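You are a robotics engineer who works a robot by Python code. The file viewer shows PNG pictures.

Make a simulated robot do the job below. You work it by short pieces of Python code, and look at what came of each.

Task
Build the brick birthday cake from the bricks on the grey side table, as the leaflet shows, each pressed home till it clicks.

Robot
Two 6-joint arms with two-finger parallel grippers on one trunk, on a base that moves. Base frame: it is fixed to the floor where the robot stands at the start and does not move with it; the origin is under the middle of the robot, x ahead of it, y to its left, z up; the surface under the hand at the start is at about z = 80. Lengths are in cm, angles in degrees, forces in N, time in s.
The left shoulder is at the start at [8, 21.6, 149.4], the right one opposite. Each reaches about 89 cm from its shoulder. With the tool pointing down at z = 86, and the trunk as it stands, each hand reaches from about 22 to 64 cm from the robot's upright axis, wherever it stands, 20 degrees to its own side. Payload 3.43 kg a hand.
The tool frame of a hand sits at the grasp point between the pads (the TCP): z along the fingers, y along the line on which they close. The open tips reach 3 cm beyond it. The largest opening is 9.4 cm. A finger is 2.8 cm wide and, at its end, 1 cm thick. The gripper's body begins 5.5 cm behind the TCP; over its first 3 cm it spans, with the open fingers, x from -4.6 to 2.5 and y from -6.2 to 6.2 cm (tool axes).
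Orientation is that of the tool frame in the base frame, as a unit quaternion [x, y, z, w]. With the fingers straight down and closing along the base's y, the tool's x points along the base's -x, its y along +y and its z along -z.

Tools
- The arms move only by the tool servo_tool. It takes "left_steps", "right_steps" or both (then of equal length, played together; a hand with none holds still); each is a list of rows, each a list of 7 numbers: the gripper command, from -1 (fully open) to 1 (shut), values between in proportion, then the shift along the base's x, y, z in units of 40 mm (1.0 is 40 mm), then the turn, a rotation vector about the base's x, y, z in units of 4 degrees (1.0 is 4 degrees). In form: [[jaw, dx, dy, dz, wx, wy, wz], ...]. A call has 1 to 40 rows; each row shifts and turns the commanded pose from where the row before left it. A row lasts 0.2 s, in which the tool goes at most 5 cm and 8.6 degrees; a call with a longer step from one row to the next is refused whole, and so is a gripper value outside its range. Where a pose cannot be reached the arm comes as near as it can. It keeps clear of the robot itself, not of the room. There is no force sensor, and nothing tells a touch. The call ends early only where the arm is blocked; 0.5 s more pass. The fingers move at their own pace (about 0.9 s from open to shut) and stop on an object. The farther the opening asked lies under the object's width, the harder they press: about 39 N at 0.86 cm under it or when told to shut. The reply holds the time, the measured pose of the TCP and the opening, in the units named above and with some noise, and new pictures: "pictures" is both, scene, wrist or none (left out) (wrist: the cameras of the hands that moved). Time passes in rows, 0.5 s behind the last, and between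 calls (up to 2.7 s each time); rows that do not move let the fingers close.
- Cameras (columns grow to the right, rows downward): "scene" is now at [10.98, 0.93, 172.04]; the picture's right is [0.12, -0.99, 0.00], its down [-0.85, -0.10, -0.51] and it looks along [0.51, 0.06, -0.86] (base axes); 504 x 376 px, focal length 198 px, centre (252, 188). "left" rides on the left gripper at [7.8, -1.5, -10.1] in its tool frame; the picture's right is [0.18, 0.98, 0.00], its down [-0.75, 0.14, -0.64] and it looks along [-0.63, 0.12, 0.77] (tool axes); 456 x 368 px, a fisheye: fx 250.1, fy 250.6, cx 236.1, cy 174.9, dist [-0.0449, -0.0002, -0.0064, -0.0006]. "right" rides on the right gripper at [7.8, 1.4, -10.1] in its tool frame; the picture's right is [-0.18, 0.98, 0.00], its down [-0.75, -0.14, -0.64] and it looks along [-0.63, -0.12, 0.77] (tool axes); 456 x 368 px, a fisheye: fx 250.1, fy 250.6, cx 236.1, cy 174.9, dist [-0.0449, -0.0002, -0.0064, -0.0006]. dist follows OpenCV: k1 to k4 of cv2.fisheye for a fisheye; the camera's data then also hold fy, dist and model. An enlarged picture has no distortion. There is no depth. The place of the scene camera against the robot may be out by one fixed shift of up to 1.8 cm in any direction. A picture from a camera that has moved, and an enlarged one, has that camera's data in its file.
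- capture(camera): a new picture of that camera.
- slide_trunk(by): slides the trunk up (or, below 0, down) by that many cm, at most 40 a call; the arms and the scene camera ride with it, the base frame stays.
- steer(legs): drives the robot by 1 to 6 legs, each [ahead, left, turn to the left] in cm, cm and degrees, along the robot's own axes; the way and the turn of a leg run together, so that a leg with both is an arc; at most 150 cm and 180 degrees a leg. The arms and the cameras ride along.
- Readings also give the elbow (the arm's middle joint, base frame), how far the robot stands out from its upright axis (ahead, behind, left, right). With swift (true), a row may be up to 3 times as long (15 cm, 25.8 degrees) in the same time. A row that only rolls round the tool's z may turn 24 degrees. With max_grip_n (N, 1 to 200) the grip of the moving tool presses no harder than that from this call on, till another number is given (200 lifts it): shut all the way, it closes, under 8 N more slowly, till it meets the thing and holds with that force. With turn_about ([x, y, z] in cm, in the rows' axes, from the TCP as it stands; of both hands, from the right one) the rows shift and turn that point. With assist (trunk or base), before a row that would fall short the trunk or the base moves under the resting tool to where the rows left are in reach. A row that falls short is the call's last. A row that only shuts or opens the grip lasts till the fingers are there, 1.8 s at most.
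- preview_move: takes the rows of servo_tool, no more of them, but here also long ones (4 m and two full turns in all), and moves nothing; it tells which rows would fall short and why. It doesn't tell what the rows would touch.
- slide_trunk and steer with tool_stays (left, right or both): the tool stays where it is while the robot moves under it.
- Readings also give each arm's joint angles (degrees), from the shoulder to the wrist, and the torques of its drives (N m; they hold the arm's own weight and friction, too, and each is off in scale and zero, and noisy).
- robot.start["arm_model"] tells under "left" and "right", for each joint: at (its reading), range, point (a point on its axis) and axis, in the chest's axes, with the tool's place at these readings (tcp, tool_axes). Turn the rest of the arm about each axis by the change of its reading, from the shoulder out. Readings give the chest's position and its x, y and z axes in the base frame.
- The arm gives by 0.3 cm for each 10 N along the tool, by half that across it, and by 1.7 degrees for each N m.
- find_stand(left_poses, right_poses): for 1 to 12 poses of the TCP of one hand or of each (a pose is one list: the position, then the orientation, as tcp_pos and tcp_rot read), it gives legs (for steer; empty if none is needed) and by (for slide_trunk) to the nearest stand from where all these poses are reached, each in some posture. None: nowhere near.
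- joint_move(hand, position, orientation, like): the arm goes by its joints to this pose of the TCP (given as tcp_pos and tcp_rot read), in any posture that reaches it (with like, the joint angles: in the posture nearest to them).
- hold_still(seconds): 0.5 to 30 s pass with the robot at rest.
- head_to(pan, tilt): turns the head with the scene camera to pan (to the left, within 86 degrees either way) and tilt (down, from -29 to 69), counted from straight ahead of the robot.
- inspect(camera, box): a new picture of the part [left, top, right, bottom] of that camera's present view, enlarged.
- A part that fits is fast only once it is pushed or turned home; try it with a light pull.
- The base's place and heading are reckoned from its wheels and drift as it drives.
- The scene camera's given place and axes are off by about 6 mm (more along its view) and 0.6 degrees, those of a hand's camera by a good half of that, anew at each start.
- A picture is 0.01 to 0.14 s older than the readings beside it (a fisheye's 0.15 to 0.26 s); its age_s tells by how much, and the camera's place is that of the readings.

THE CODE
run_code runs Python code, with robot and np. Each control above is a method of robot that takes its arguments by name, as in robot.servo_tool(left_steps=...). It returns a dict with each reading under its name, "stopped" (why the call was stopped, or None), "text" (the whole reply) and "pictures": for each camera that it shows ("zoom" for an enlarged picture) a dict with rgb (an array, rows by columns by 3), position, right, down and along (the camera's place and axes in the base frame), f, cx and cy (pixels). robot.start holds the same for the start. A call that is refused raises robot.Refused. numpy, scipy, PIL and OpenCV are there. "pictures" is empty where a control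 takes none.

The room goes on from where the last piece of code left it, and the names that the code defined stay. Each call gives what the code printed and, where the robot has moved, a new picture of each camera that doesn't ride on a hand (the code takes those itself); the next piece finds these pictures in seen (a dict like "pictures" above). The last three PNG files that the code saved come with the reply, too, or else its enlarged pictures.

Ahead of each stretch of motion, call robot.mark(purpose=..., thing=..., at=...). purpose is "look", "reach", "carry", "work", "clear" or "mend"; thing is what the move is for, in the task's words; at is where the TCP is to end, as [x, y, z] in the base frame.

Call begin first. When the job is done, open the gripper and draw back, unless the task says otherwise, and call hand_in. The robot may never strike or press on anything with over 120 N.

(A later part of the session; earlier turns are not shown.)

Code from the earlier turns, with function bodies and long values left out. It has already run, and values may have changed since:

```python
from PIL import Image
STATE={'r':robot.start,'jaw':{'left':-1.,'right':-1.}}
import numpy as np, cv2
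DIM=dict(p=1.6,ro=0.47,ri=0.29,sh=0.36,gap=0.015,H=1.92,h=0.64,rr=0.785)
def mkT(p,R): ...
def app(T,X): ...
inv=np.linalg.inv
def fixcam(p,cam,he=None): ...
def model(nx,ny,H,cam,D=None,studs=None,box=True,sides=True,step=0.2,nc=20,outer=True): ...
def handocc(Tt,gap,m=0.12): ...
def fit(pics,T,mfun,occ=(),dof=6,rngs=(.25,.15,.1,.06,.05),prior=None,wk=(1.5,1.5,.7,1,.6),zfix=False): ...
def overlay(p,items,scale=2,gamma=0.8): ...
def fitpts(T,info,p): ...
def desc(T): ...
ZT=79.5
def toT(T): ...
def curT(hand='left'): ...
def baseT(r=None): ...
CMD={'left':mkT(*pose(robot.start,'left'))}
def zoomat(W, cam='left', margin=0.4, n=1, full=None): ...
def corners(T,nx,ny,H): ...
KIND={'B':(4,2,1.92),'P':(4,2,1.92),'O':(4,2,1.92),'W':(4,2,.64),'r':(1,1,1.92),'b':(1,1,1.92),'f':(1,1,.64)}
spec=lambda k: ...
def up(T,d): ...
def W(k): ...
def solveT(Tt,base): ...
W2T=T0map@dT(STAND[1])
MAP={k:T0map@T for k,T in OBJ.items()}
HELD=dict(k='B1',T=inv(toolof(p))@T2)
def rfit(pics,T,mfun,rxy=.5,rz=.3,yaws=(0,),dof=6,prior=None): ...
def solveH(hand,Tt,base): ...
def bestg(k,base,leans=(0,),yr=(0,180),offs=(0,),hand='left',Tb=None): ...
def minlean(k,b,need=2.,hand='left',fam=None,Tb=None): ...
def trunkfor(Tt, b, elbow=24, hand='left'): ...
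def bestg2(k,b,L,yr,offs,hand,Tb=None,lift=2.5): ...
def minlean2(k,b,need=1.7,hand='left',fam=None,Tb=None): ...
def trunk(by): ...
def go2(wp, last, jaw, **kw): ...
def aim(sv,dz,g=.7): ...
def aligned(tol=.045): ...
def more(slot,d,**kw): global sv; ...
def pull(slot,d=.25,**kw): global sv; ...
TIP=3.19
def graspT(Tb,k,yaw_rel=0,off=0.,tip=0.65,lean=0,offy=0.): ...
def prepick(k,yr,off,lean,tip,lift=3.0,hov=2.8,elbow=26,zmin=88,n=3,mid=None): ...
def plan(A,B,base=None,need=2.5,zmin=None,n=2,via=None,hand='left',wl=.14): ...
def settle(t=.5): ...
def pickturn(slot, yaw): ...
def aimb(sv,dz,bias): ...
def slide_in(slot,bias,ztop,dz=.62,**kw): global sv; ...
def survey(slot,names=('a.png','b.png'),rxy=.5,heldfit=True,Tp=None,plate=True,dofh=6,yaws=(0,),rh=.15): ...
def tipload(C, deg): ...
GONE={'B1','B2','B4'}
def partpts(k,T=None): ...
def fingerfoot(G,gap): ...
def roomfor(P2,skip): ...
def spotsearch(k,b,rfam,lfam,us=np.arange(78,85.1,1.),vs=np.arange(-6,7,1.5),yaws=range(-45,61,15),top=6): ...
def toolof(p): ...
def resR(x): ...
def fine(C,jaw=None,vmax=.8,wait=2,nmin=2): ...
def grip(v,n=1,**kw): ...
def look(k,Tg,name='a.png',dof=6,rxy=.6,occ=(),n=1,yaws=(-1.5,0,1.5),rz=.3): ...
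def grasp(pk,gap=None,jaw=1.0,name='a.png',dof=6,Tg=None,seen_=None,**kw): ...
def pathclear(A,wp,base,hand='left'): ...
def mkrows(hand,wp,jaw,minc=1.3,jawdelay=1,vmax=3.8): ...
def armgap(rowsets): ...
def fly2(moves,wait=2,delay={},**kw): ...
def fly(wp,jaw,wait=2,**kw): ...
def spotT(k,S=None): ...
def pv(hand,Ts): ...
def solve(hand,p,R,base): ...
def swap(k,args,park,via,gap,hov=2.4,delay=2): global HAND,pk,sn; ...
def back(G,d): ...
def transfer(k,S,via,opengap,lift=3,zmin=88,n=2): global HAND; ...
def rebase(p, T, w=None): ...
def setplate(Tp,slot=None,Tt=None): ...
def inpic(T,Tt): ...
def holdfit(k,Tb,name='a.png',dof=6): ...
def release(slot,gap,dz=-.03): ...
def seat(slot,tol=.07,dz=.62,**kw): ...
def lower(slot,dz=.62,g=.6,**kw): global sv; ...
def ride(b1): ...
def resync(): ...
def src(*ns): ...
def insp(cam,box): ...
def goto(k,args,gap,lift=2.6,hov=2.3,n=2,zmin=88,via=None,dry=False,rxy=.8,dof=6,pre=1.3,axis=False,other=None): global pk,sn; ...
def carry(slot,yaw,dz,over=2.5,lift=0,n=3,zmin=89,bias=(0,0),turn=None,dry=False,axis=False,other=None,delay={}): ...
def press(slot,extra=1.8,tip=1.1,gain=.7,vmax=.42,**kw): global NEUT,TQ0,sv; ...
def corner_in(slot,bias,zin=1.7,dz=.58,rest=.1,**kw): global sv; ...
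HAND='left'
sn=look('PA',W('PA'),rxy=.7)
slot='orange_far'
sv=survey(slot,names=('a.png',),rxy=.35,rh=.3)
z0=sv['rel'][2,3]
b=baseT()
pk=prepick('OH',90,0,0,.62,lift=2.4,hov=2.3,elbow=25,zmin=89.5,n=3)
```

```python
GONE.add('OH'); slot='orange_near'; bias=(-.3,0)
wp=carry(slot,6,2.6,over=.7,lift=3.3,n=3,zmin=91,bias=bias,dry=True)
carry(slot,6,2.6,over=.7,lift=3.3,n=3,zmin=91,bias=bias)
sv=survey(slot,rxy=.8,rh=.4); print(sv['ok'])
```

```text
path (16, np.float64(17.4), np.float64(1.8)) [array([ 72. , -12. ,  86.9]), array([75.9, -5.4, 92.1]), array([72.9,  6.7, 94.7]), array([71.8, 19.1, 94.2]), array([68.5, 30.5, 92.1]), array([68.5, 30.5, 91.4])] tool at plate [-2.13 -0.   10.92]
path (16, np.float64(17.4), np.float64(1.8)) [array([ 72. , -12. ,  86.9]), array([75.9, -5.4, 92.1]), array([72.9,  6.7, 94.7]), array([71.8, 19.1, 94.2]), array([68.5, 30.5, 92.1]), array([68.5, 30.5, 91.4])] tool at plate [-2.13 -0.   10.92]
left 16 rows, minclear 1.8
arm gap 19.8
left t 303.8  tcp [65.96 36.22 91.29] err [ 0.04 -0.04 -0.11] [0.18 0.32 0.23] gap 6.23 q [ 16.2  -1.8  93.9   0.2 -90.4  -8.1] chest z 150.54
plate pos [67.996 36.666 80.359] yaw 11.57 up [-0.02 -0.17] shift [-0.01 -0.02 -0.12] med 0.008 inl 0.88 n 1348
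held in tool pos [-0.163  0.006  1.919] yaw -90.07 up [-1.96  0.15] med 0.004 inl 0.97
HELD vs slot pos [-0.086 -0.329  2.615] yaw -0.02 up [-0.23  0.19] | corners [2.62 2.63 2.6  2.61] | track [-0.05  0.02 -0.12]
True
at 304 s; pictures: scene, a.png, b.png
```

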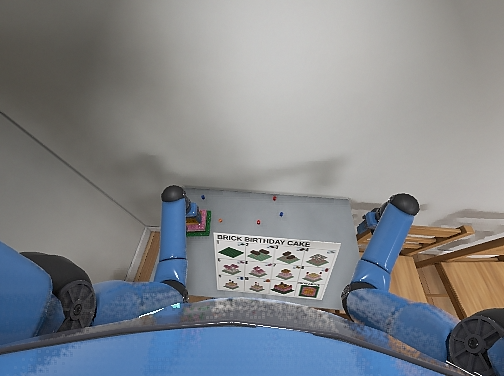

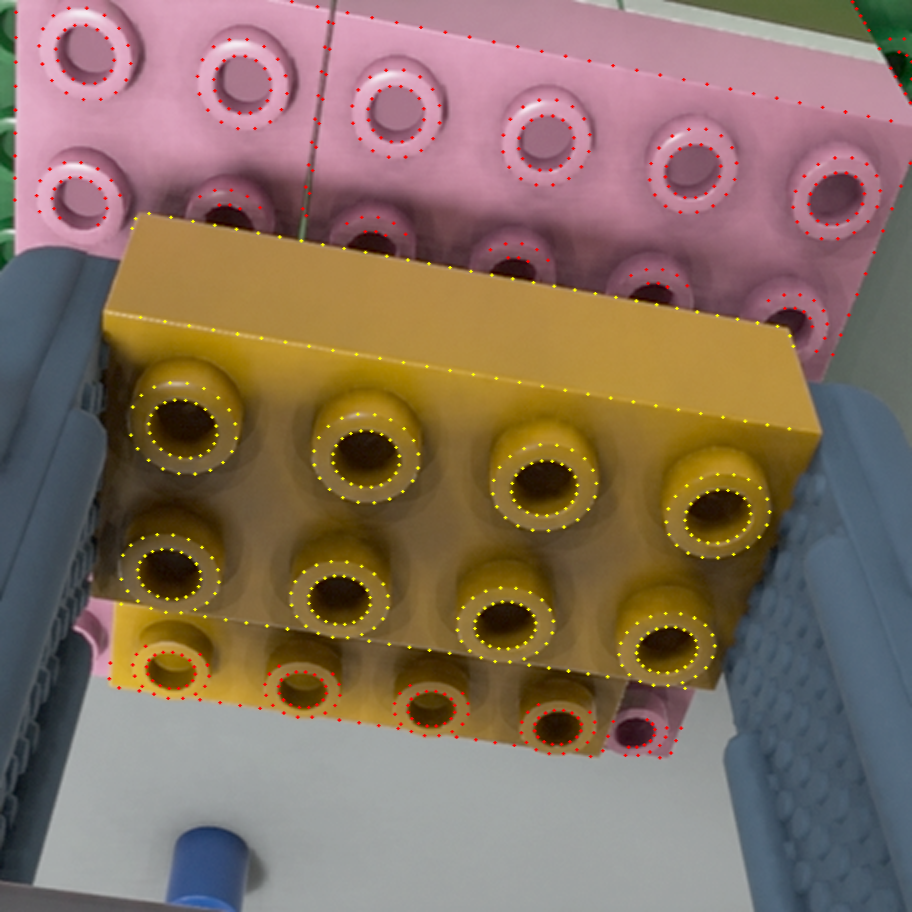

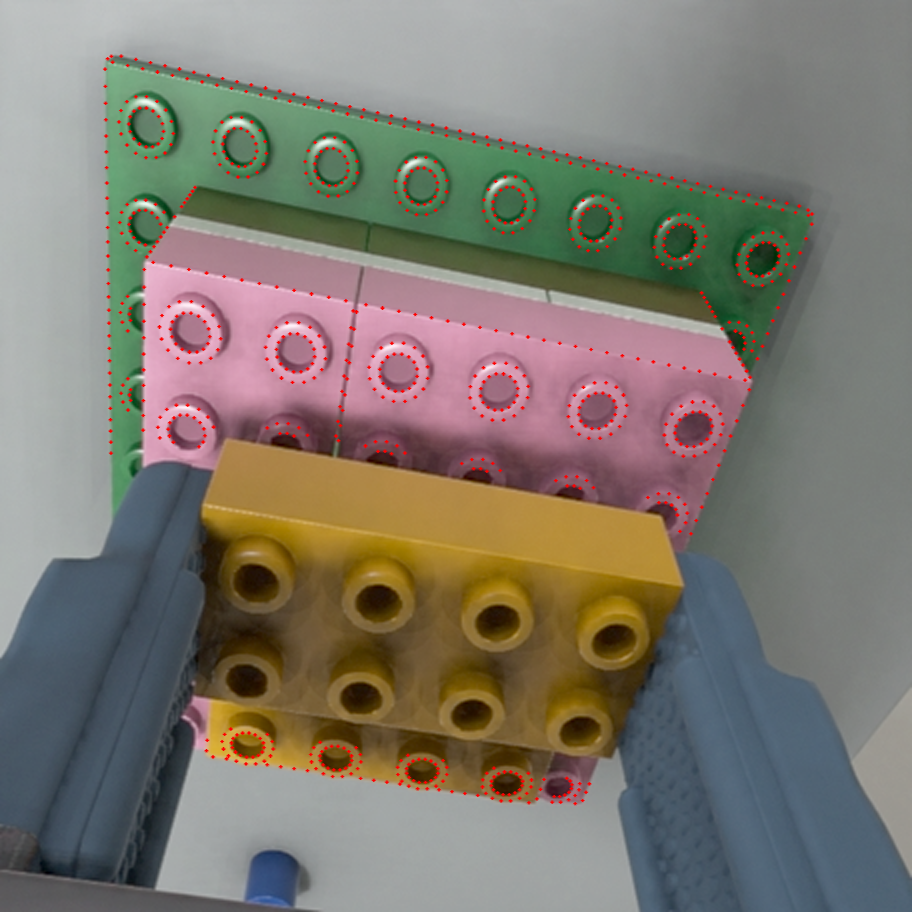

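```python
setplate(sv['Tp'],slot); corner_in(slot,(-.24,0),zin=1.6,dz=.6,rest=.1); aligned(.06)
```

```text
fine t 305.5  tcp [66.26 36.2  89.45] err [ 0.02 -0.04  0.06] [ 0.05 -0.04  0.1 ] gap 6.23 q [ 15.8  -1.4  90.2   0.3 -86.6  -7.8] chest z 150.54
plate pos [68.018 36.517 80.437] yaw 11.55 up [ 0.02 -0.1 ] shift [-0.03 -0.11 -0.04] med 0.009 inl 0.89 n 1385
held in tool pos [-0.166  0.007  1.922] yaw -90.13 up [-2.05  0.07] med 0.005 inl 0.96
HELD vs slot pos [ 0.117 -0.054  0.726] yaw 0.03 up [-0.18 -0.15] | corners [0.74 0.73 0.72 0.71] | track [-0.05 -0.23  0.09]
stud errors [0.132 0.133]
at 306 s; pictures: scene, a.png
```

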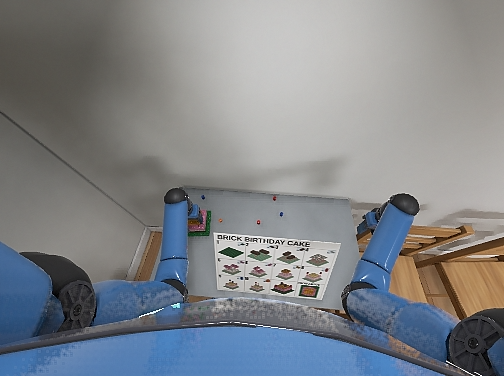

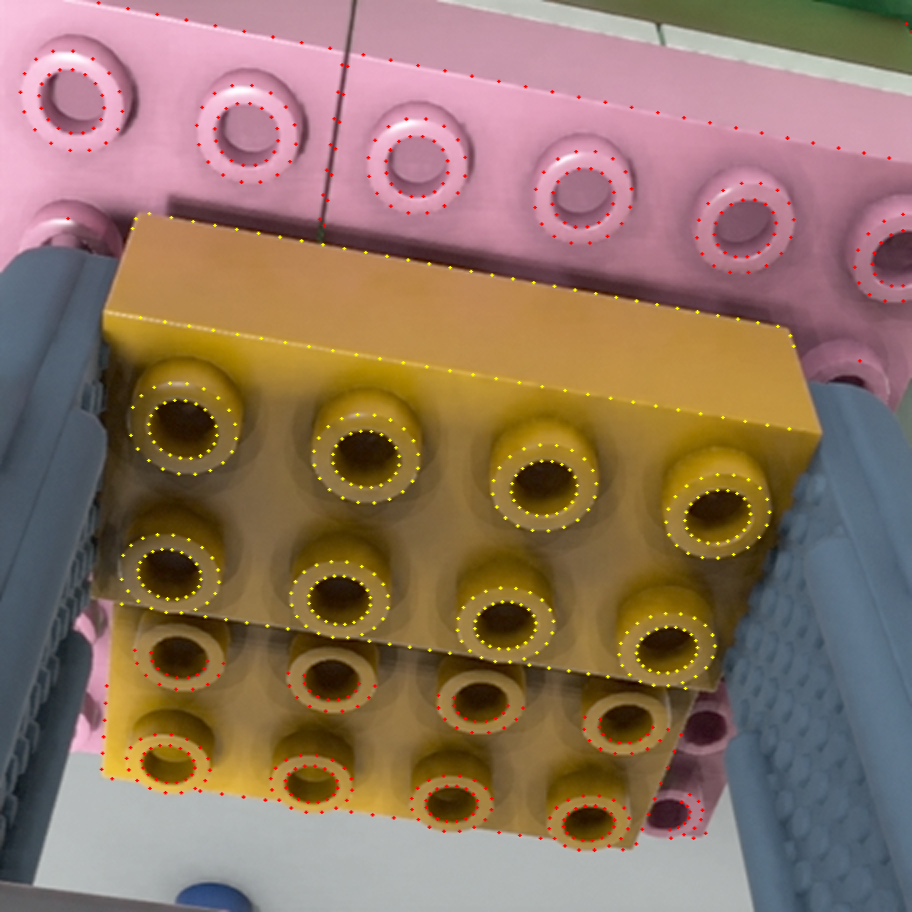

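```python
lower(slot,dz=.58,g=.65)
if aligned(.075): press(slot,extra=1.8,gain=.45,tip=0)
```

```text
fine t 306.4  tcp [66.17 36.27 89.28] err [-0.09 -0.05  0.04] [-0.02 -0.12  0.12] gap 6.23 q [ 16.   -1.3  89.6   0.3 -86.2  -8. ] chest z 150.54
plate pos [67.943 36.576 80.401] yaw 11.51 up [-0.03 -0.17] shift [-0.12 -0.16  0.05] med 0.009 inl 0.89 n 1434
held in tool pos [-0.166  0.008  1.923] yaw -90.13 up [-2.05  0.06] med 0.005 inl 0.96
HELD vs slot pos [-0.043 -0.038  0.494] yaw 0.06 up [-0.18 -0.17] | corners [0.51 0.5  0.49 0.48] | track [-0.17 -0.1  -0.03]
stud errors [0.048 0.051]
fine t 308.1  tcp [66.28 36.21 88.74] err [-0.02 -0.1   1.79] [0.08 0.   0.12] gap 6.23 q [ 16.   -0.2  87.    0.3 -85.   -8.2] chest z 150.73
force [  3.8  -3.3 -36.2]
plate pos [68.027 36.645 80.421] yaw 11.47 up [-0.1  -0.29] shift [-0.08 -0.02 -0.01] med 0.008 inl 0.90 n 1410
held in tool pos [-0.172  0.012  1.928] yaw -90.17 up [-1.99 -0.02] med 0.005 inl 0.96
HELD vs slot pos [-0.009  0.043 -0.051] yaw -0.08 up [-0.1  -0.01] | corners [-0.04 -0.05 -0.06 -0.06] | track [-0.05 -0.06  1.74]
at 308 s; pictures: scene, a.png
```

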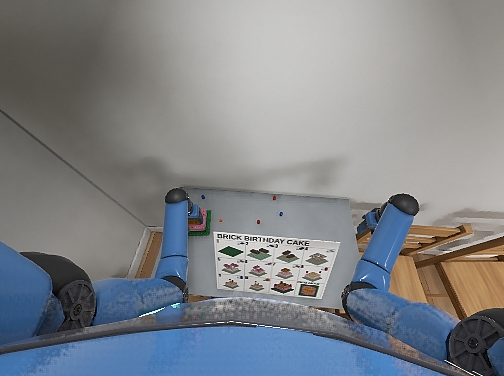

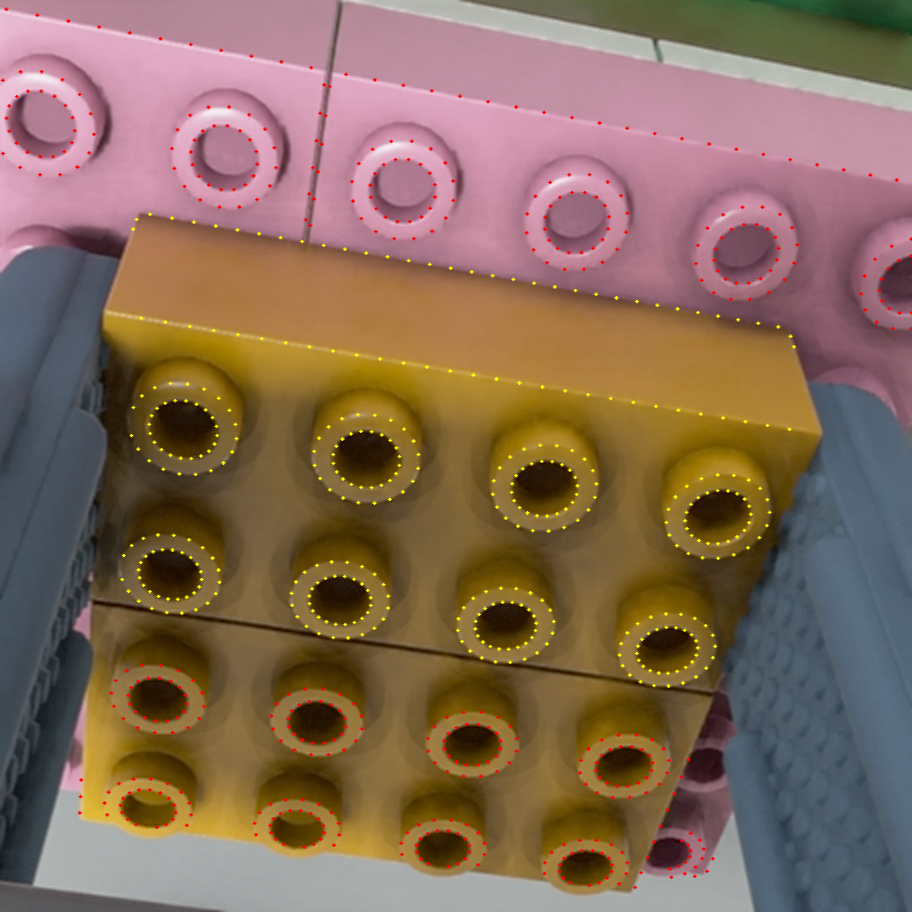

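```python
z0=sv['rel'][2,3]; pull(slot,d=.33)
assert abs(sv['rel'][2,3]-z0)<.06
release(slot,7.5,dz=-.1)
print(DIM); print(KIND)
c=model.__code__; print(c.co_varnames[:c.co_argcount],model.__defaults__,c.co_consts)
c=handocc.__code__; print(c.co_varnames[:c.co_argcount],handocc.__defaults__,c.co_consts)
c=fit.__code__; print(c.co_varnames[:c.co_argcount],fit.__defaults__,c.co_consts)
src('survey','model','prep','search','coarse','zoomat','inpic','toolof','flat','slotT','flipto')
```

```text
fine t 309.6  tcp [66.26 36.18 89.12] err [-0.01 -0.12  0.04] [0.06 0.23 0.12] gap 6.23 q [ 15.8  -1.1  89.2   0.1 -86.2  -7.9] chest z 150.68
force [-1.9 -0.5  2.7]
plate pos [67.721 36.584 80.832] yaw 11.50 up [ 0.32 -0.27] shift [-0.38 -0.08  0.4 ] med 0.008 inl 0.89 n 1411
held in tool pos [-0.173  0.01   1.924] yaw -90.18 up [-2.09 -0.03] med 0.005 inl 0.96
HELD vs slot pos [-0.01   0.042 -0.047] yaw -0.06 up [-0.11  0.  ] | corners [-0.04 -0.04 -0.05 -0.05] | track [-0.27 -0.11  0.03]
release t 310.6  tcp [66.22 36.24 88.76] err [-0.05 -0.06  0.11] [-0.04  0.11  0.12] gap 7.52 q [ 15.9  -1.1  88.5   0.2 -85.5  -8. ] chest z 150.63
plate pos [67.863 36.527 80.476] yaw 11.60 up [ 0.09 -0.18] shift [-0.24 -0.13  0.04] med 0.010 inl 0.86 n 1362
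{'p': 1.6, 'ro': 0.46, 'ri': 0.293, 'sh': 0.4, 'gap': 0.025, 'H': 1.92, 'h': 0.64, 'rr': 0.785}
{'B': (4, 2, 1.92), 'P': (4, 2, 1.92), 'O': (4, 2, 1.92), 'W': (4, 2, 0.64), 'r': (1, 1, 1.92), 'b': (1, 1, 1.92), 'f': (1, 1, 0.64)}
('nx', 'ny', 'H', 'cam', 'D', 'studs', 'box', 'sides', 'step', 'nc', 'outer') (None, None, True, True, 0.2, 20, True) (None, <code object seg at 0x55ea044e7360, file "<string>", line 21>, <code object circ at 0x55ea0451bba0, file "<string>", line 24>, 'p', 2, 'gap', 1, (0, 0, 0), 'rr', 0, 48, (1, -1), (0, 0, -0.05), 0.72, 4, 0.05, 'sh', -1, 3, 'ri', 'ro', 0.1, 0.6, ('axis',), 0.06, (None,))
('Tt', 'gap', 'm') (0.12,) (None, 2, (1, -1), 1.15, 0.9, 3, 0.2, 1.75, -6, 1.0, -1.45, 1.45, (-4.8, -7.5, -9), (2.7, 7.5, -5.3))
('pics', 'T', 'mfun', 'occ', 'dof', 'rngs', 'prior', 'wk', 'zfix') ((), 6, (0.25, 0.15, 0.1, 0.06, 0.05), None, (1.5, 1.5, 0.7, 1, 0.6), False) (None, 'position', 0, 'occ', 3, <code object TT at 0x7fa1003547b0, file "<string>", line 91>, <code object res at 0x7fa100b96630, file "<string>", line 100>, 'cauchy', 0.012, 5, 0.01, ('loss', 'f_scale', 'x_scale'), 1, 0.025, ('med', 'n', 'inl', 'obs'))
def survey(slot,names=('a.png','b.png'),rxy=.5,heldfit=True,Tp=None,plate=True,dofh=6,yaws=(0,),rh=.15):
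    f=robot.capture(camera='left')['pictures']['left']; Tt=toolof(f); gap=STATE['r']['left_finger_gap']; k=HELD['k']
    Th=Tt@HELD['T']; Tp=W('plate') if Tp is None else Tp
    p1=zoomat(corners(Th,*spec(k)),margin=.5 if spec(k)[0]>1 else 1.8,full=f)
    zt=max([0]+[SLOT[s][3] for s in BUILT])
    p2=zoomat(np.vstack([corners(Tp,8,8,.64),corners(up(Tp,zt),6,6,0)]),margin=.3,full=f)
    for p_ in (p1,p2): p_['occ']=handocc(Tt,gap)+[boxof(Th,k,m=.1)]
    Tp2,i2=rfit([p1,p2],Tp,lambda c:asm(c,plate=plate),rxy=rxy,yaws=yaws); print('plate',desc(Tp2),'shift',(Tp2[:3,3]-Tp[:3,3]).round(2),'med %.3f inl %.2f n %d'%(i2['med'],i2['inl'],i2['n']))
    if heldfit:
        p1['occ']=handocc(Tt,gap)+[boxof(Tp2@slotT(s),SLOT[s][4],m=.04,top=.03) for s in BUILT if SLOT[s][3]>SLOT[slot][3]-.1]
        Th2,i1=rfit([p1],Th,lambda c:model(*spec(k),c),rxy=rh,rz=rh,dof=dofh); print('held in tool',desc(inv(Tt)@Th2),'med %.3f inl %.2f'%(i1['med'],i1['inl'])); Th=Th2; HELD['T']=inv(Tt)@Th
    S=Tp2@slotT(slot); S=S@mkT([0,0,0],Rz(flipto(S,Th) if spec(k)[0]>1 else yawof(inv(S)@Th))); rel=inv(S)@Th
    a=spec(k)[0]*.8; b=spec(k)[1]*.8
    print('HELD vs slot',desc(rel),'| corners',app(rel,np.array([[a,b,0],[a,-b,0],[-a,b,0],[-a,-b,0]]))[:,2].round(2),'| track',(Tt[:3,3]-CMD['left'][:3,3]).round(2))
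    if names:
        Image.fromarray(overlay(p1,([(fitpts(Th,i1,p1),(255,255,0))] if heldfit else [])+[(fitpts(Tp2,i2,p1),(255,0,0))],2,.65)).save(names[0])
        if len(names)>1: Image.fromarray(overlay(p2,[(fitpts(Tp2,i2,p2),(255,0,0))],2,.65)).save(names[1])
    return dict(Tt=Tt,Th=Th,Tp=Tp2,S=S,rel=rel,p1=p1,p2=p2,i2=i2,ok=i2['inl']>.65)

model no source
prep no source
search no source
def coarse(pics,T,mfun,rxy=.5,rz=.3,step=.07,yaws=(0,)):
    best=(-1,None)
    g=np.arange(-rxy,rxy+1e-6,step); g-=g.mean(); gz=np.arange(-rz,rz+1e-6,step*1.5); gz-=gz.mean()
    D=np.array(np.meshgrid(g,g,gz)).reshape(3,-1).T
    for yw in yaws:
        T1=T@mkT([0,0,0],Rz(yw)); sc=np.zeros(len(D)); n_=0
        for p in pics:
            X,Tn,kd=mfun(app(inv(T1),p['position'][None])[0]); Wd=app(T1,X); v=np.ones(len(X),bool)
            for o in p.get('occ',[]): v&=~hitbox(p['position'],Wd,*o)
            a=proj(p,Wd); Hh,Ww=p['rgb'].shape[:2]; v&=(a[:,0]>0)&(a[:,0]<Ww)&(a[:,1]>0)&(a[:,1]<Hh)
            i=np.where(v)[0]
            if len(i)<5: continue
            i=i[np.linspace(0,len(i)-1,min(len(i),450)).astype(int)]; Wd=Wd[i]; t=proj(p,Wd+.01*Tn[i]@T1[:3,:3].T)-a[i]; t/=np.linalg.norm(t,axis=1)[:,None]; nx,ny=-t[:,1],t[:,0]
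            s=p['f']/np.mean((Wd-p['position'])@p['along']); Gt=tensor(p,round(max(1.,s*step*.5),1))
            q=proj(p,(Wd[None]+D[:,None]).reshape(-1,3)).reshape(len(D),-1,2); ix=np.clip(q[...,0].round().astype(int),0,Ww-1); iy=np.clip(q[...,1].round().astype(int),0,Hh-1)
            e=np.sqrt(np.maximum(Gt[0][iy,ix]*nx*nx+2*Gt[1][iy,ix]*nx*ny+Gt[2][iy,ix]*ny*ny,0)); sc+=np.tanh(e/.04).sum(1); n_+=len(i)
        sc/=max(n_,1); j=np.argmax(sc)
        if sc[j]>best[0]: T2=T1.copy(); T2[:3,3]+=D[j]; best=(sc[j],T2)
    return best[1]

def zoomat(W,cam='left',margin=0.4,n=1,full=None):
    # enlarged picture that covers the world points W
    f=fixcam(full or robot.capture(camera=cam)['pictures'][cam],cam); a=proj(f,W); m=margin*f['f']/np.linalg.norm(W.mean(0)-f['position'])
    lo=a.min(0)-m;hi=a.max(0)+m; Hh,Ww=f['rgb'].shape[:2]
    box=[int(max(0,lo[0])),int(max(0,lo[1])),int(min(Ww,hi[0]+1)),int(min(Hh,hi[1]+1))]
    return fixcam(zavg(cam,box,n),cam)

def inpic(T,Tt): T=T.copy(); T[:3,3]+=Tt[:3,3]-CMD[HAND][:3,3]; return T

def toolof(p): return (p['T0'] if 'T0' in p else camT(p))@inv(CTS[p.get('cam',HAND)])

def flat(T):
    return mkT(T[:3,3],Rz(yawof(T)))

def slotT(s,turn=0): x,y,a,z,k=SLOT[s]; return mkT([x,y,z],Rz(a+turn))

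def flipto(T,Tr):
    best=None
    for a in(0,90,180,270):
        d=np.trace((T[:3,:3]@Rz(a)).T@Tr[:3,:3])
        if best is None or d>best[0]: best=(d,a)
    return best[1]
at 311 s; pictures: scene, a.png
```

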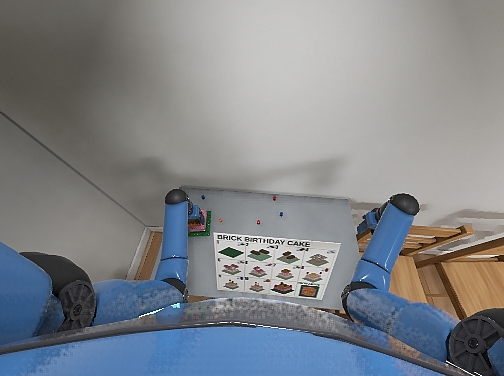

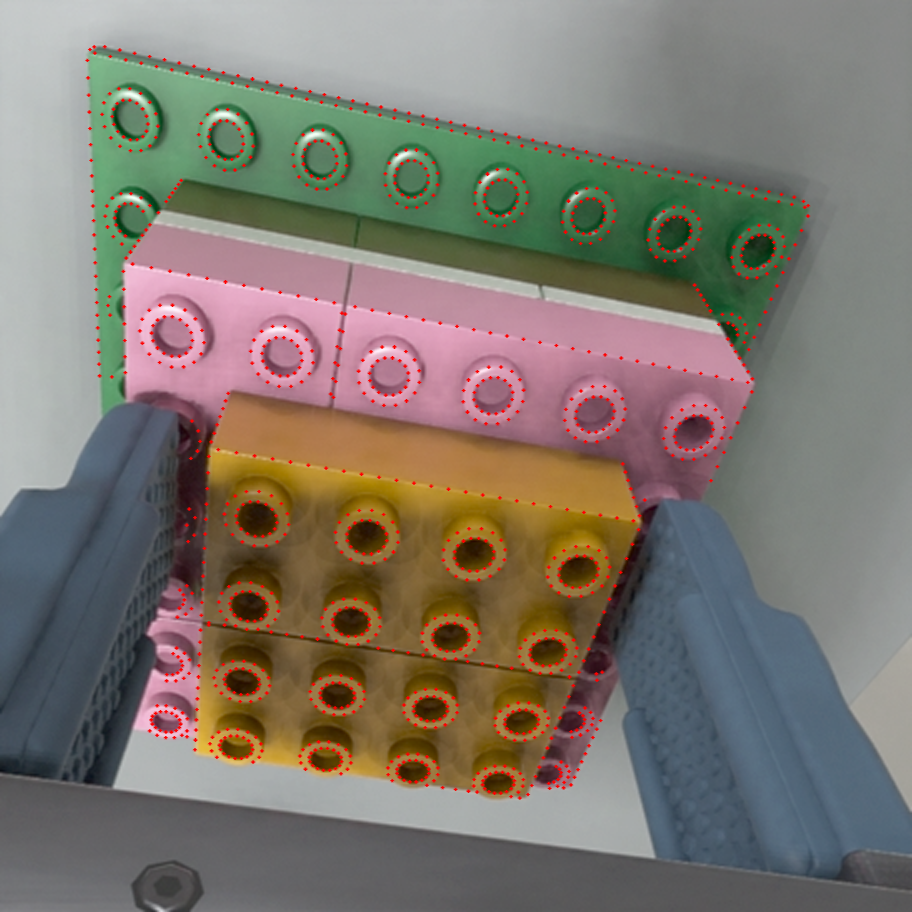

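```python
b=baseT(); print(b, desc(MAP['plate']))
for k in('rH','rB','bH','bL','fH','fL'): MAP[k][:3,:3]=np.eye(3)
def scan(k,yaws,leans,tip=.55,need=1.8):
    for y in yaws:
        row=[]
        for L_ in leans:
            G=graspT(MAP[k],k,y,0,tip,L_); tz=trunkfor(G,b,24)
            if tz is None: continue
            q,jm,c=solveT(G,b[:3]+[tz]); q2,jm2,c2=solveT(back(G,2.4),b[:3]+[min(150.65,tz+2.4)])
            row.append('%d:%.1f/%.1f@%.1f'%(L_,c,c2,tz))
        print(k,y,' '.join(row))
scan('rH',(-60,-45,-30,-15,0,15,30),(-4,-6,-8,-10,-12,-15))
scan('rB',(-45,-30,-15,0,15),(8,12,15,18,20,23,26))
scan('bH',(-30,0,30),(-3,0,3,6,9,12))
scan('bL',(-30,0,30),(0,3,6,9,12))
scan('fH',(-90,-60,-30,0,30,60,90),(-8,-4,0,4,8))
scan('fL',(-90,-45,0,45,90),(-8,-4,0,4,8))
```

```text
[np.float64(26.145552248742266), np.float64(0.28772673090917833), np.float64(-1.3917921181244584), np.float64(150.59051249766566)] pos [70.621 30.751 80.296] yaw 6.84 up [0. 0.]
rH -60 -4:-0.4/0.2@150.7 -6:0.1/0.5@150.7 -8:0.6/0.9@150.7 -10:1.2/1.5@150.7 -12:2.0/2.1@150.7 -15:3.7/3.2@150.7
rH -45 -4:-0.2/0.3@150.7 -6:0.3/0.7@150.7 -8:1.0/1.3@150.7 -10:1.8/1.9@150.7 -12:2.8/2.6@150.7 -15:4.1/4.1@150.1
rH -30 -4:-0.2/0.3@150.7 -6:0.4/0.8@150.7 -8:1.2/1.5@150.7 -10:2.1/2.1@150.7 -12:3.2/2.9@150.7 -15:4.3/4.7@149.8
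rH -15 -4:-0.2/0.3@150.7 -6:0.5/0.8@150.7 -8:1.3/1.5@150.7 -10:2.1/2.1@150.7 -12:3.2/2.9@150.7 -15:4.5/4.7@150.0
rH 0 -4:-0.2/0.3@150.7 -6:0.3/0.7@150.7 -8:1.1/1.3@150.7 -10:1.8/1.8@150.7 -12:2.7/2.5@150.7 -15:4.7/4.1@150.5
rH 15 -4:-0.4/0.2@150.7 -6:0.1/0.5@150.7 -8:0.7/1.0@150.7 -10:1.3/1.4@150.7 -12:1.9/1.9@150.7 -15:3.4/3.1@150.7
rH 30 -4:-0.5/0.0@150.7 -6:-0.2/0.3@150.7 -8:0.2/0.6@150.7 -10:0.7/1.0@150.7 -12:1.1/1.2@150.7 -15:1.9/1.9@150.7
rB -45 8:-2.1/-1.9@142.5 12:-1.6/-1.3@144.5 15:-1.3/-0.8@145.7 18:-0.9/-0.4@146.8 20:-0.7/-0.1@147.5 23:-0.6/0.1@148.3 26:-0.5/0.3@149.0
rB -30 8:-1.7/-1.4@142.7 12:-1.1/-0.6@144.8 15:-0.6/-0.1@146.1 18:-0.2/0.5@147.3 20:0.1/0.8@147.9 23:0.3/1.1@148.8 26:0.4/1.3@149.6
rB -15 8:-0.9/-0.6@142.6 12:-0.2/0.3@144.6 15:0.3/0.9@145.9 18:0.8/1.5@147.0 20:1.1/1.9@147.7 23:1.4/2.3@148.5 26:1.5/2.0@149.2
rB 0 8:0.2/0.5@142.1 12:0.9/1.4@143.9 15:1.4/2.0@145.1 18:1.9/2.6@146.1 20:2.2/3.1@146.7 23:2.5/3.5@147.4 26:2.4/3.0@148.0
rB 15 8:-0.9/-0.6@141.4 12:-0.2/0.3@142.8 15:0.3/0.9@143.7 18:0.8/1.5@144.5 20:1.1/1.9@145.0 23:1.4/2.3@145.5 26:1.5/2.5@145.9
bH -30 -3:3.2/5.0@144.0 0:3.3/5.4@145.6 3:3.4/5.4@147.2 6:3.6/4.6@148.6 9:3.4/2.9@149.9 12:2.4/1.5@150.7
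bH 0 -3:3.4/5.7@144.3 0:3.3/5.4@145.6 3:3.3/5.3@146.9 6:3.3/4.9@148.1 9:3.0/3.4@149.1 12:2.5/2.1@150.0
bH 30 -3:3.5/5.0@145.0 0:3.3/5.4@145.6 3:3.2/5.2@146.3 6:3.0/5.0@146.8 9:2.8/4.5@147.3 12:2.4/4.0@147.6
bL -30 0:-0.3/-0.3@149.5 3:0.1/0.2@150.6 6:0.5/0.7@150.7 9:0.9/1.3@150.7 12:1.4/1.8@150.7
bL 0 0:1.3/1.3@149.5 3:1.8/1.9@150.7 6:2.3/2.6@150.7 9:2.8/3.2@150.7 12:3.3/3.8@150.7
bL 30 0:-0.3/-0.3@149.5 3:0.1/0.2@150.7 6:0.5/0.7@150.7 9:0.9/1.3@150.7 12:1.4/1.8@150.7
fH -90 -8:-1.6/-1.1@150.7 -4:-0.7/-0.3@150.7 0:0.3/0.7@150.7 4:1.3/1.8@150.7 8:2.3/2.8@150.7
fH -60 -8:-1.0/-0.5@150.7 -4:-0.4/0.1@150.7 0:0.3/0.7@150.7 4:1.1/1.5@150.7 8:1.9/2.4@150.7
fH -30 -8:0.0/0.5@150.7 -4:0.0/0.5@150.7 0:0.3/0.7@150.7 4:0.6/1.0@150.7 8:1.2/1.5@150.7
fH 0 -8:1.0/1.5@150.7 -4:0.5/1.0@150.7 0:0.3/0.7@150.7 4:0.1/0.5@150.7 8:-0.0/0.2@150.7
fH 30 -8:1.7/2.2@150.7 -4:0.9/1.4@150.7 0:0.3/0.7@150.7 4:-0.4/-0.0@150.7 8:-1.1/-0.9@150.7
fH 60 -8:2.1/2.6@150.7 -4:1.2/1.7@150.7 0:0.3/0.7@150.7 4:-0.7/-0.4@150.7 8:-1.7/-1.2@150.7
fH 90 -8:2.3/2.8@150.7 -4:1.3/1.8@150.7 0:0.3/0.7@150.7 4:-0.7/-0.3@150.7 8:-1.6/-1.1@150.7
fL -90 -8:14.3/14.8@150.7 -4:15.0/15.5@150.7 0:15.5/16.0@150.7 4:16.0/16.5@150.7 8:16.3/16.7@150.7
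fL -45 -8:14.1/14.4@150.7 -4:14.8/15.3@150.7 0:15.5/16.0@150.7 4:16.2/16.7@150.7 8:16.7/17.2@150.7
fL 0 -8:14.7/15.1@150.7 -4:15.1/15.5@150.7 0:15.5/16.0@150.7 4:16.0/16.5@150.7 8:16.4/17.0@150.7
fL 45 -8:15.7/16.1@150.7 -4:15.6/16.0@150.7 0:15.1/15.4@150.7 4:14.5/14.8@150.7 8:14.0/14.2@150.7
fL 90 -8:15.3/15.6@150.7 -4:14.3/14.4@150.7 0:13.3/13.2@150.7 4:12.3/12.1@150.7 8:11.4/11.0@150.7
at 311 s; pictures: none, as the robot has not moved
```

```python
THING='red round brick'
goto('rH',(-30,0,.6,-10.5),3.0,lift=2.8,hov=2.2,n=2,zmin=90,axis=True,dof=3,pre=1.3)
```

```text
[array([68.8, 30.5, 91.4]), array([76. , 21.1, 93. ]), array([79.7, 10.3, 91.8]), array([74.2,  0.5, 87.1]), array([74. ,  0.6, 85.8])] (13, np.float64(19.0), np.float64(2.2)) every row is in reach
at grasp (array([-26.847,  29.09 ,  35.581,  -0.324, -75.184,  -1.653]), np.float64(17.580925425518693), np.float64(2.248006199161482))
left 13 rows, minclear 2.2
arm gap 27.4
left t 313.7  tcp [73.74  6.92 85.77] err [-0.18 -0.02 -0.11] [-0.1  -0.01  0.19] gap 3.03 q [-26.9  26.9  43.6  -0.3 -81.   -1.5] chest z 150.63
rH pos [72.902  7.275 81.561] yaw 4.76 up [0. 0.] | shift [-0.13 -0.08 -0.08] med 0.005 inl 0.80 n 97
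rel to tool pos [0.079 0.054 4.332] yaw 149.77 up [10.44 -0.03]
at 314 s; pictures: scene, a.png
```

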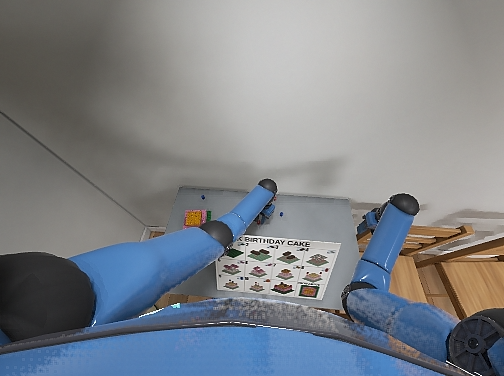

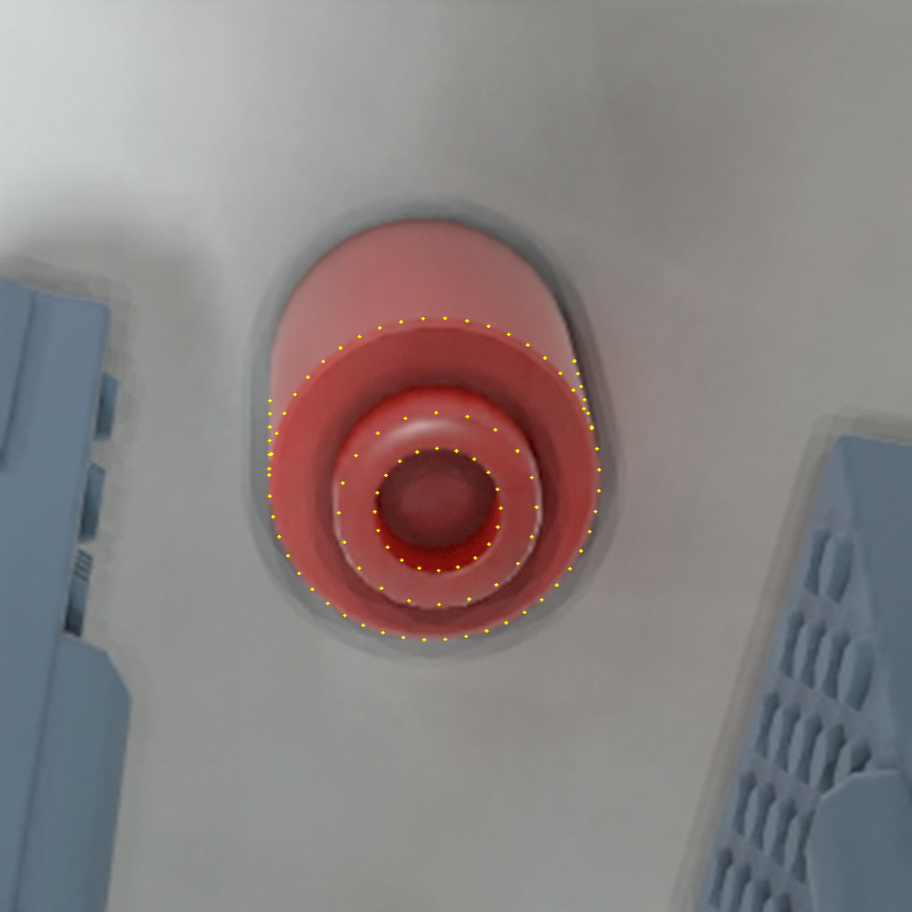

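```python
X,Tn,kd=model(1,1,1.92,np.array([-8,0,13.])); 
for j in set(kd): print(j,(kd==j).sum(),np.hypot(X[kd==j,0],X[kd==j,1]).mean().round(3),X[kd==j,2].min().round(2),X[kd==j,2].max().round(2))
def rmodel(H,cam,rr=None,Hb=None,outer=True):
    rr=rr or DIM['rr']; Hb=Hb or H; O=[]
    def circ(r,z,a,k): O.append((np.c_[r*np.cos(a),r*np.sin(a),np.full(len(a),z)],np.c_[-np.sin(a),np.cos(a),0*a],np.full(len(a),k)))
    ph=np.arctan2(cam[1],cam[0]); d=np.hypot(cam[0],cam[1]); al=np.arccos(min(1,rr/max(d,rr+1e-3)))
    a=ph+np.linspace(-np.pi,np.pi,64,endpoint=False); P=np.c_[rr*np.cos(a),rr*np.sin(a),0*a]
    t=DIM['sh']/cam[2]; Q=P+(cam-P)*t; hid=np.zeros(len(a),bool)
    for s in np.linspace(0,1,6): hid|=np.hypot(*(P+(cam-P)*t*s)[:,:2].T)<DIM['ro']+.07
    circ(rr,0,a[~hid],0); circ(rr,-Hb,ph+np.linspace(-al,al,28)*.92,2)
    for s in(1,-1):
        z=np.arange(-.12,-Hb+.1,-.1); O.append((np.c_[np.full(len(z),rr*np.cos(ph+s*al)),np.full(len(z),rr*np.sin(ph+s*al)),z],np.tile([0,0,1.],(len(z),1)),np.full(len(z),1)))
    circ(DIM['ri'],DIM['sh'],np.linspace(0,2*np.pi,24,endpoint=False),3)
    if outer: circ(DIM['ro'],DIM['sh'],np.linspace(0,2*np.pi,24,endpoint=False),4)
    return tuple(np.concatenate(x) for x in zip(*O))
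T,info,p=sn; p['occ']=[]
for rr in(.76,.775,.785,.8):
    for Hb in(1.8,1.92):
        T2,i2=fit([p],T,lambda c:rmodel(1.92,c,rr,Hb),dof=3,rngs=(.09,.07,.05,.04)); print(rr,Hb,T2[:3,3].round(3),'med %.4f inl %.2f'%(i2['med'],i2['inl']))
T2,i2=fit([p],T,lambda c:rmodel(1.92,c),dof=3,rngs=(.09,.07,.05,.04))
Image.fromarray(overlay(p,[(fitpts(T2,i2,p),(255,255,0))],2,.65)).save('a.png')
print([ (curT('left')[:3,3]).round(2), toolof(p)[:3,3].round(2), CMD['left'][:3,3].round(2)])
```

```text
0 45 0.785 0.0 0.0
1 12 0.785 -1.27 -0.16
3 20 0.293 0.4 0.4
4 20 0.46 0.4 0.4
0.76 1.8 [72.74   7.296 82.051] med 0.0039 inl 0.98
0.76 1.92 [72.745  7.296 82.041] med 0.0040 inl 0.96
0.775 1.8 [72.834  7.284 81.767] med 0.0041 inl 0.95
0.775 1.92 [72.839  7.284 81.755] med 0.0041 inl 0.93
0.785 1.8 [72.898  7.276 81.57 ] med 0.0042 inl 0.91
0.785 1.92 [72.901  7.276 81.561] med 0.0037 inl 0.91
0.8 1.8 [72.994  7.264 81.268] med 0.0030 inl 0.88
0.8 1.92 [72.997  7.263 81.261] med 0.0032 inl 0.91
[array([73.74,  6.92, 85.77]), array([73.67,  6.86, 85.81]), array([73.92,  6.94, 85.88])]
at 314 s; pictures: a.png
```

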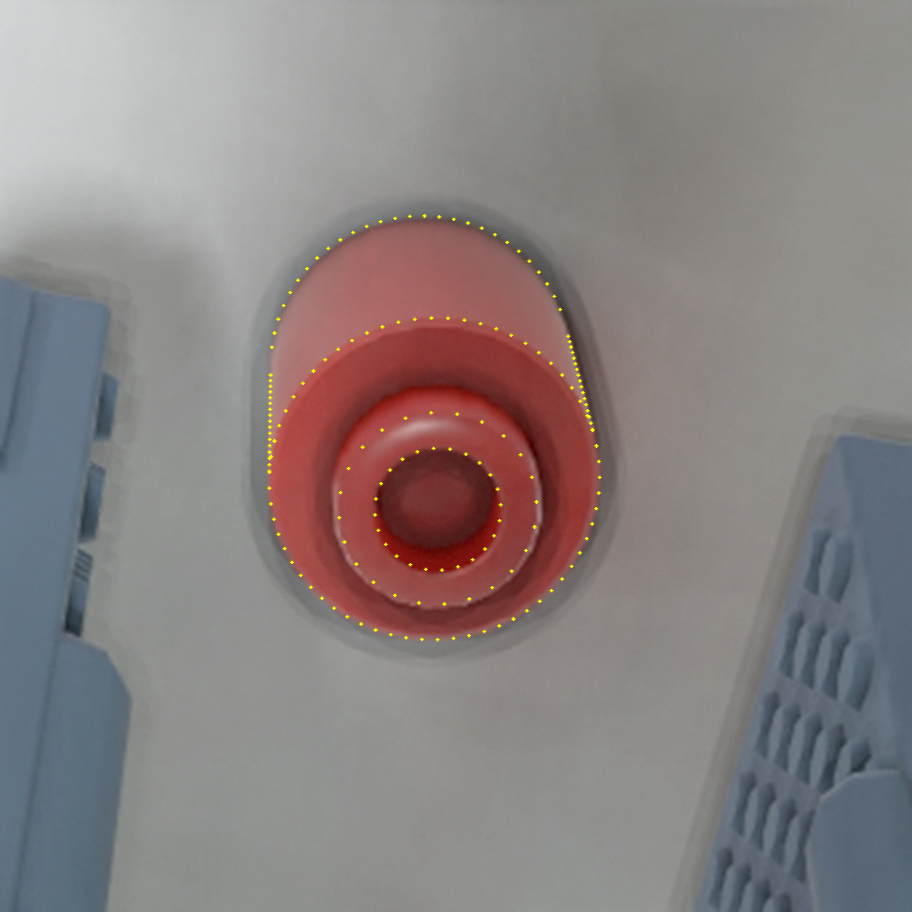

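```python
DIM['rr']=.78
_model0=model
def model(nx,ny,H,cam,*a,**kw):
    return rmodel(H,cam) if nx==1 else _model0(nx,ny,H,cam,*a,**kw)
def alongray(T,Tprior,cam,w):
    d=T[:3,3]-cam; d/=np.linalg.norm(d); e=(Tprior[:3,3]-T[:3,3])@d; T=T.copy(); T[:3,3]+=w*e*d; return T,e
def tablefix(T,p,k,w=.5,z0=None):
    # slide the fit along its ray towards the height at which parts stand on the table
    zt=(inv(W2T)@np.r_[0,0,ZT+spec(k)[2],1])[2]+.04 if z0 is None else z0; d=T[:3,3]-p['position']; T=T.copy(); T[:3,3]+=w*d*(zt-T[2,3])/d[2]; return T
def rlook(k,Tg,name='a.png',rxy=.7,w=.5):
    T,info,p=look(k,Tg,name=name,dof=3,rxy=rxy); T=tablefix(T,p,k,w); print('   on table',T[:3,3].round(2),'in tool',(inv(toolof(p))@T)[:3,3].round(2)); return T,info,p
def rgrasp(pk,sn,jaw=1.0):
    k=pk['k']; T,info,p=sn; assert info['inl']>.7
    C=CMD[HAND].copy(); Tb=rebase(p,T); CMD[HAND]=C; G=graspT(Tb,k,*pk['args']); print('to go',(G[:3,3]-CMD[HAND][:3,3]).round(2))
    fine(G,vmax=1.2,wait=1); grip(jaw); settle()
    Tt=toolof(fixcam(robot.capture(camera=HAND)['pictures'][HAND],HAND)); T2,info,p=look(k,inpic(Tb,Tt),name='a.png',rxy=.35,dof=3)
    T2,e=alongray(T2,inpic(Tb,toolof(p)),p['position'],.5); rel=inv(toolof(p))@T2; L=np.radians(pk['args'][3]); Rn=(inv(G)@Tb)[:3,:3]
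    HELD.update(k=k,T=mkT(rel[:3,3],Rn)); print('ray misfit %.2f'%e,'in tool',desc(HELD['T']),'gap',STATE['r'][HAND+'_finger_gap'],'tips above underside %.2f'%(-app(inv(HELD['T']),np.array([[0,0,TIP]]))[0,2]*-1+spec(k)[2]))
sn=rlook('rH',sn[0],name=None,rxy=.3)
rgrasp(pk,sn)
```

```text
rH pos [72.875  7.281 81.656] yaw 4.76 up [0. 0.] | shift [-0.03  0.01  0.09] med 0.006 inl 0.84 n 168
   on table [72.87  7.28 81.67] in tool [0.13 0.05 4.23]
to go [-0.27  0.17 -2.07]
fine t 314.9  tcp [73.65  7.16 83.92] err [-0.    0.05  0.11] [-0.1  -0.01  0.19] gap 3.03 q [-26.8  29.3  35.3  -0.3 -75.   -1.6] chest z 150.63
grip t 315.6  tcp [73.66  7.15 83.89] err [0.01 0.04 0.08] [-0.1  -0.01  0.19] gap 1.42 q [-26.8  29.4  35.1  -0.3 -74.9  -1.6] chest z 150.63
rH pos [73.04   7.248 81.33 ] yaw 4.76 up [0. 0.] | shift [ 0.05  0.03 -0.2 ] med 0.010 inl 0.81 n 69
ray misfit -0.20 in tool pos [0.175 0.037 2.245] yaw 149.58 up [10.44  0.  ] gap 1.42 tips above underside 0.96
at 316 s; pictures: scene, a.png
```

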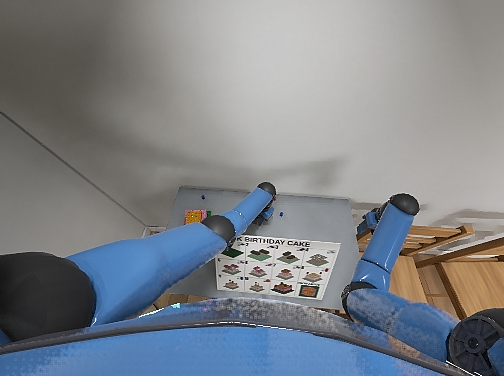

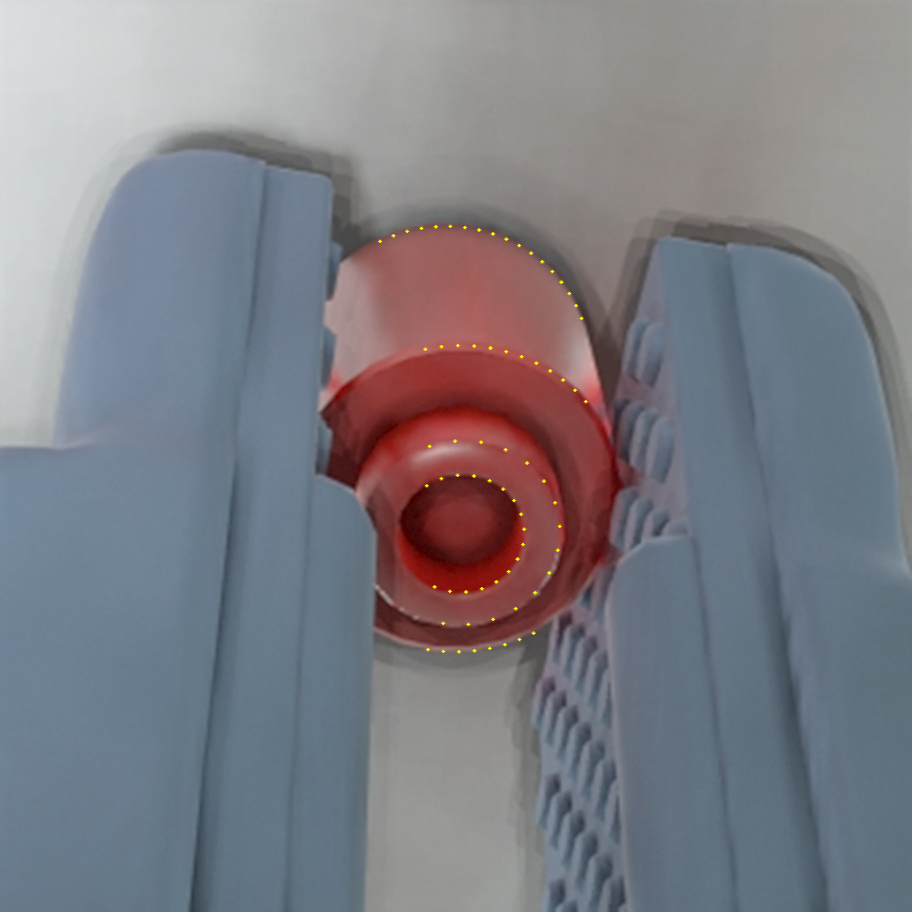

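```python
print(handocc(np.eye(4),1.42))
f=robot.capture(camera='left')['pictures']['left']; Tt=toolof(fixcam(f,'left')); Th=Tt@HELD['T']
p=zoomat(corners(Th,1,1,1.92),margin=.8,full=f,n=2); ims=[]
for m in(.12,.0,-.08,-.15):
    p['occ']=handocc(Tt,1.42,m=m); T2,i2=rfit([p],Th,lambda c:rmodel(1.92,c),rxy=.15,rz=.15,dof=3); print(m,(inv(Tt)@T2)[:3,3].round(3),'med %.4f inl %.2f n %d'%(i2['med'],i2['inl'],i2['n']))
    T3,i3=fit([p],T2,lambda c:rmodel(1.92,c),dof=6,rngs=(.06,.05)); print('   6dof',desc(inv(Tt)@T3),'med %.4f inl %.2f'%(i3['med'],i3['inl']))
    ims.append(overlay(p,[(fitpts(T2,i2,p),(255,255,0))],1,.65))
Image.fromarray(np.vstack([np.hstack(ims[:2]),np.hstack(ims[2:])])).save('a.png')
```

```text
[(array([[1., 0., 0., 0.],
       [0., 1., 0., 0.],
       [0., 0., 1., 0.],
       [0., 0., 0., 1.]]), [-1.5699999999999998, 0.59, 0.9], [1.5699999999999998, 1.98, 3.12]), (array([[1., 0., 0., 0.],
       [0., 1., 0., 0.],
       [0., 0., 1., 0.],
       [0., 0., 0., 1.]]), [-1.5699999999999998, 0.39, -6], [1.5699999999999998, 2.58, 1.12]), (array([[1., 0., 0., 0.],
       [0., 1., 0., 0.],
       [0., 0., 1., 0.],
       [0., 0., 0., 1.]]), [-1.5699999999999998, -1.98, 0.9], [1.5699999999999998, -0.59, 3.12]), (array([[1., 0., 0., 0.],
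       [0., 1., 0., 0.],
       [0., 0., 1., 0.],
       [0., 0., 0., 1.]]), [-1.5699999999999998, -2.58, -6], [1.5699999999999998, -0.39, 1.12]), (array([[1., 0., 0., 0.],
       [0., 1., 0., 0.],
       [0., 0., 1., 0.],
       [0., 0., 0., 1.]]), [-4.8, -7.5, -9], [2.7, 7.5, -5.3])]
0.12 [0.114 0.049 2.346] med 0.0106 inl 0.84 n 70
   6dof pos [-0.054  0.088  2.627] yaw 145.93 up [9.1  0.74] med 0.0082 inl 0.89
0.0 [0.182 0.033 2.236] med 0.0074 inl 0.77 n 103
   6dof pos [-0.02   0.085  2.572] yaw 149.67 up [9.06 0.19] med 0.0111 inl 0.88
-0.08 [0.08  0.064 2.429] med 0.0126 inl 0.81 n 126
   6dof pos [-0.001  0.089  2.545] yaw 148.74 up [9.24 0.43] med 0.0091 inl 0.86
-0.15 [0.109 0.052 2.39 ] med 0.0123 inl 0.77 n 135
   6dof pos [-0.001  0.083  2.546] yaw 150.54 up [9.2  0.24] med 0.0125 inl 0.80
at 316 s; pictures: a.png
```

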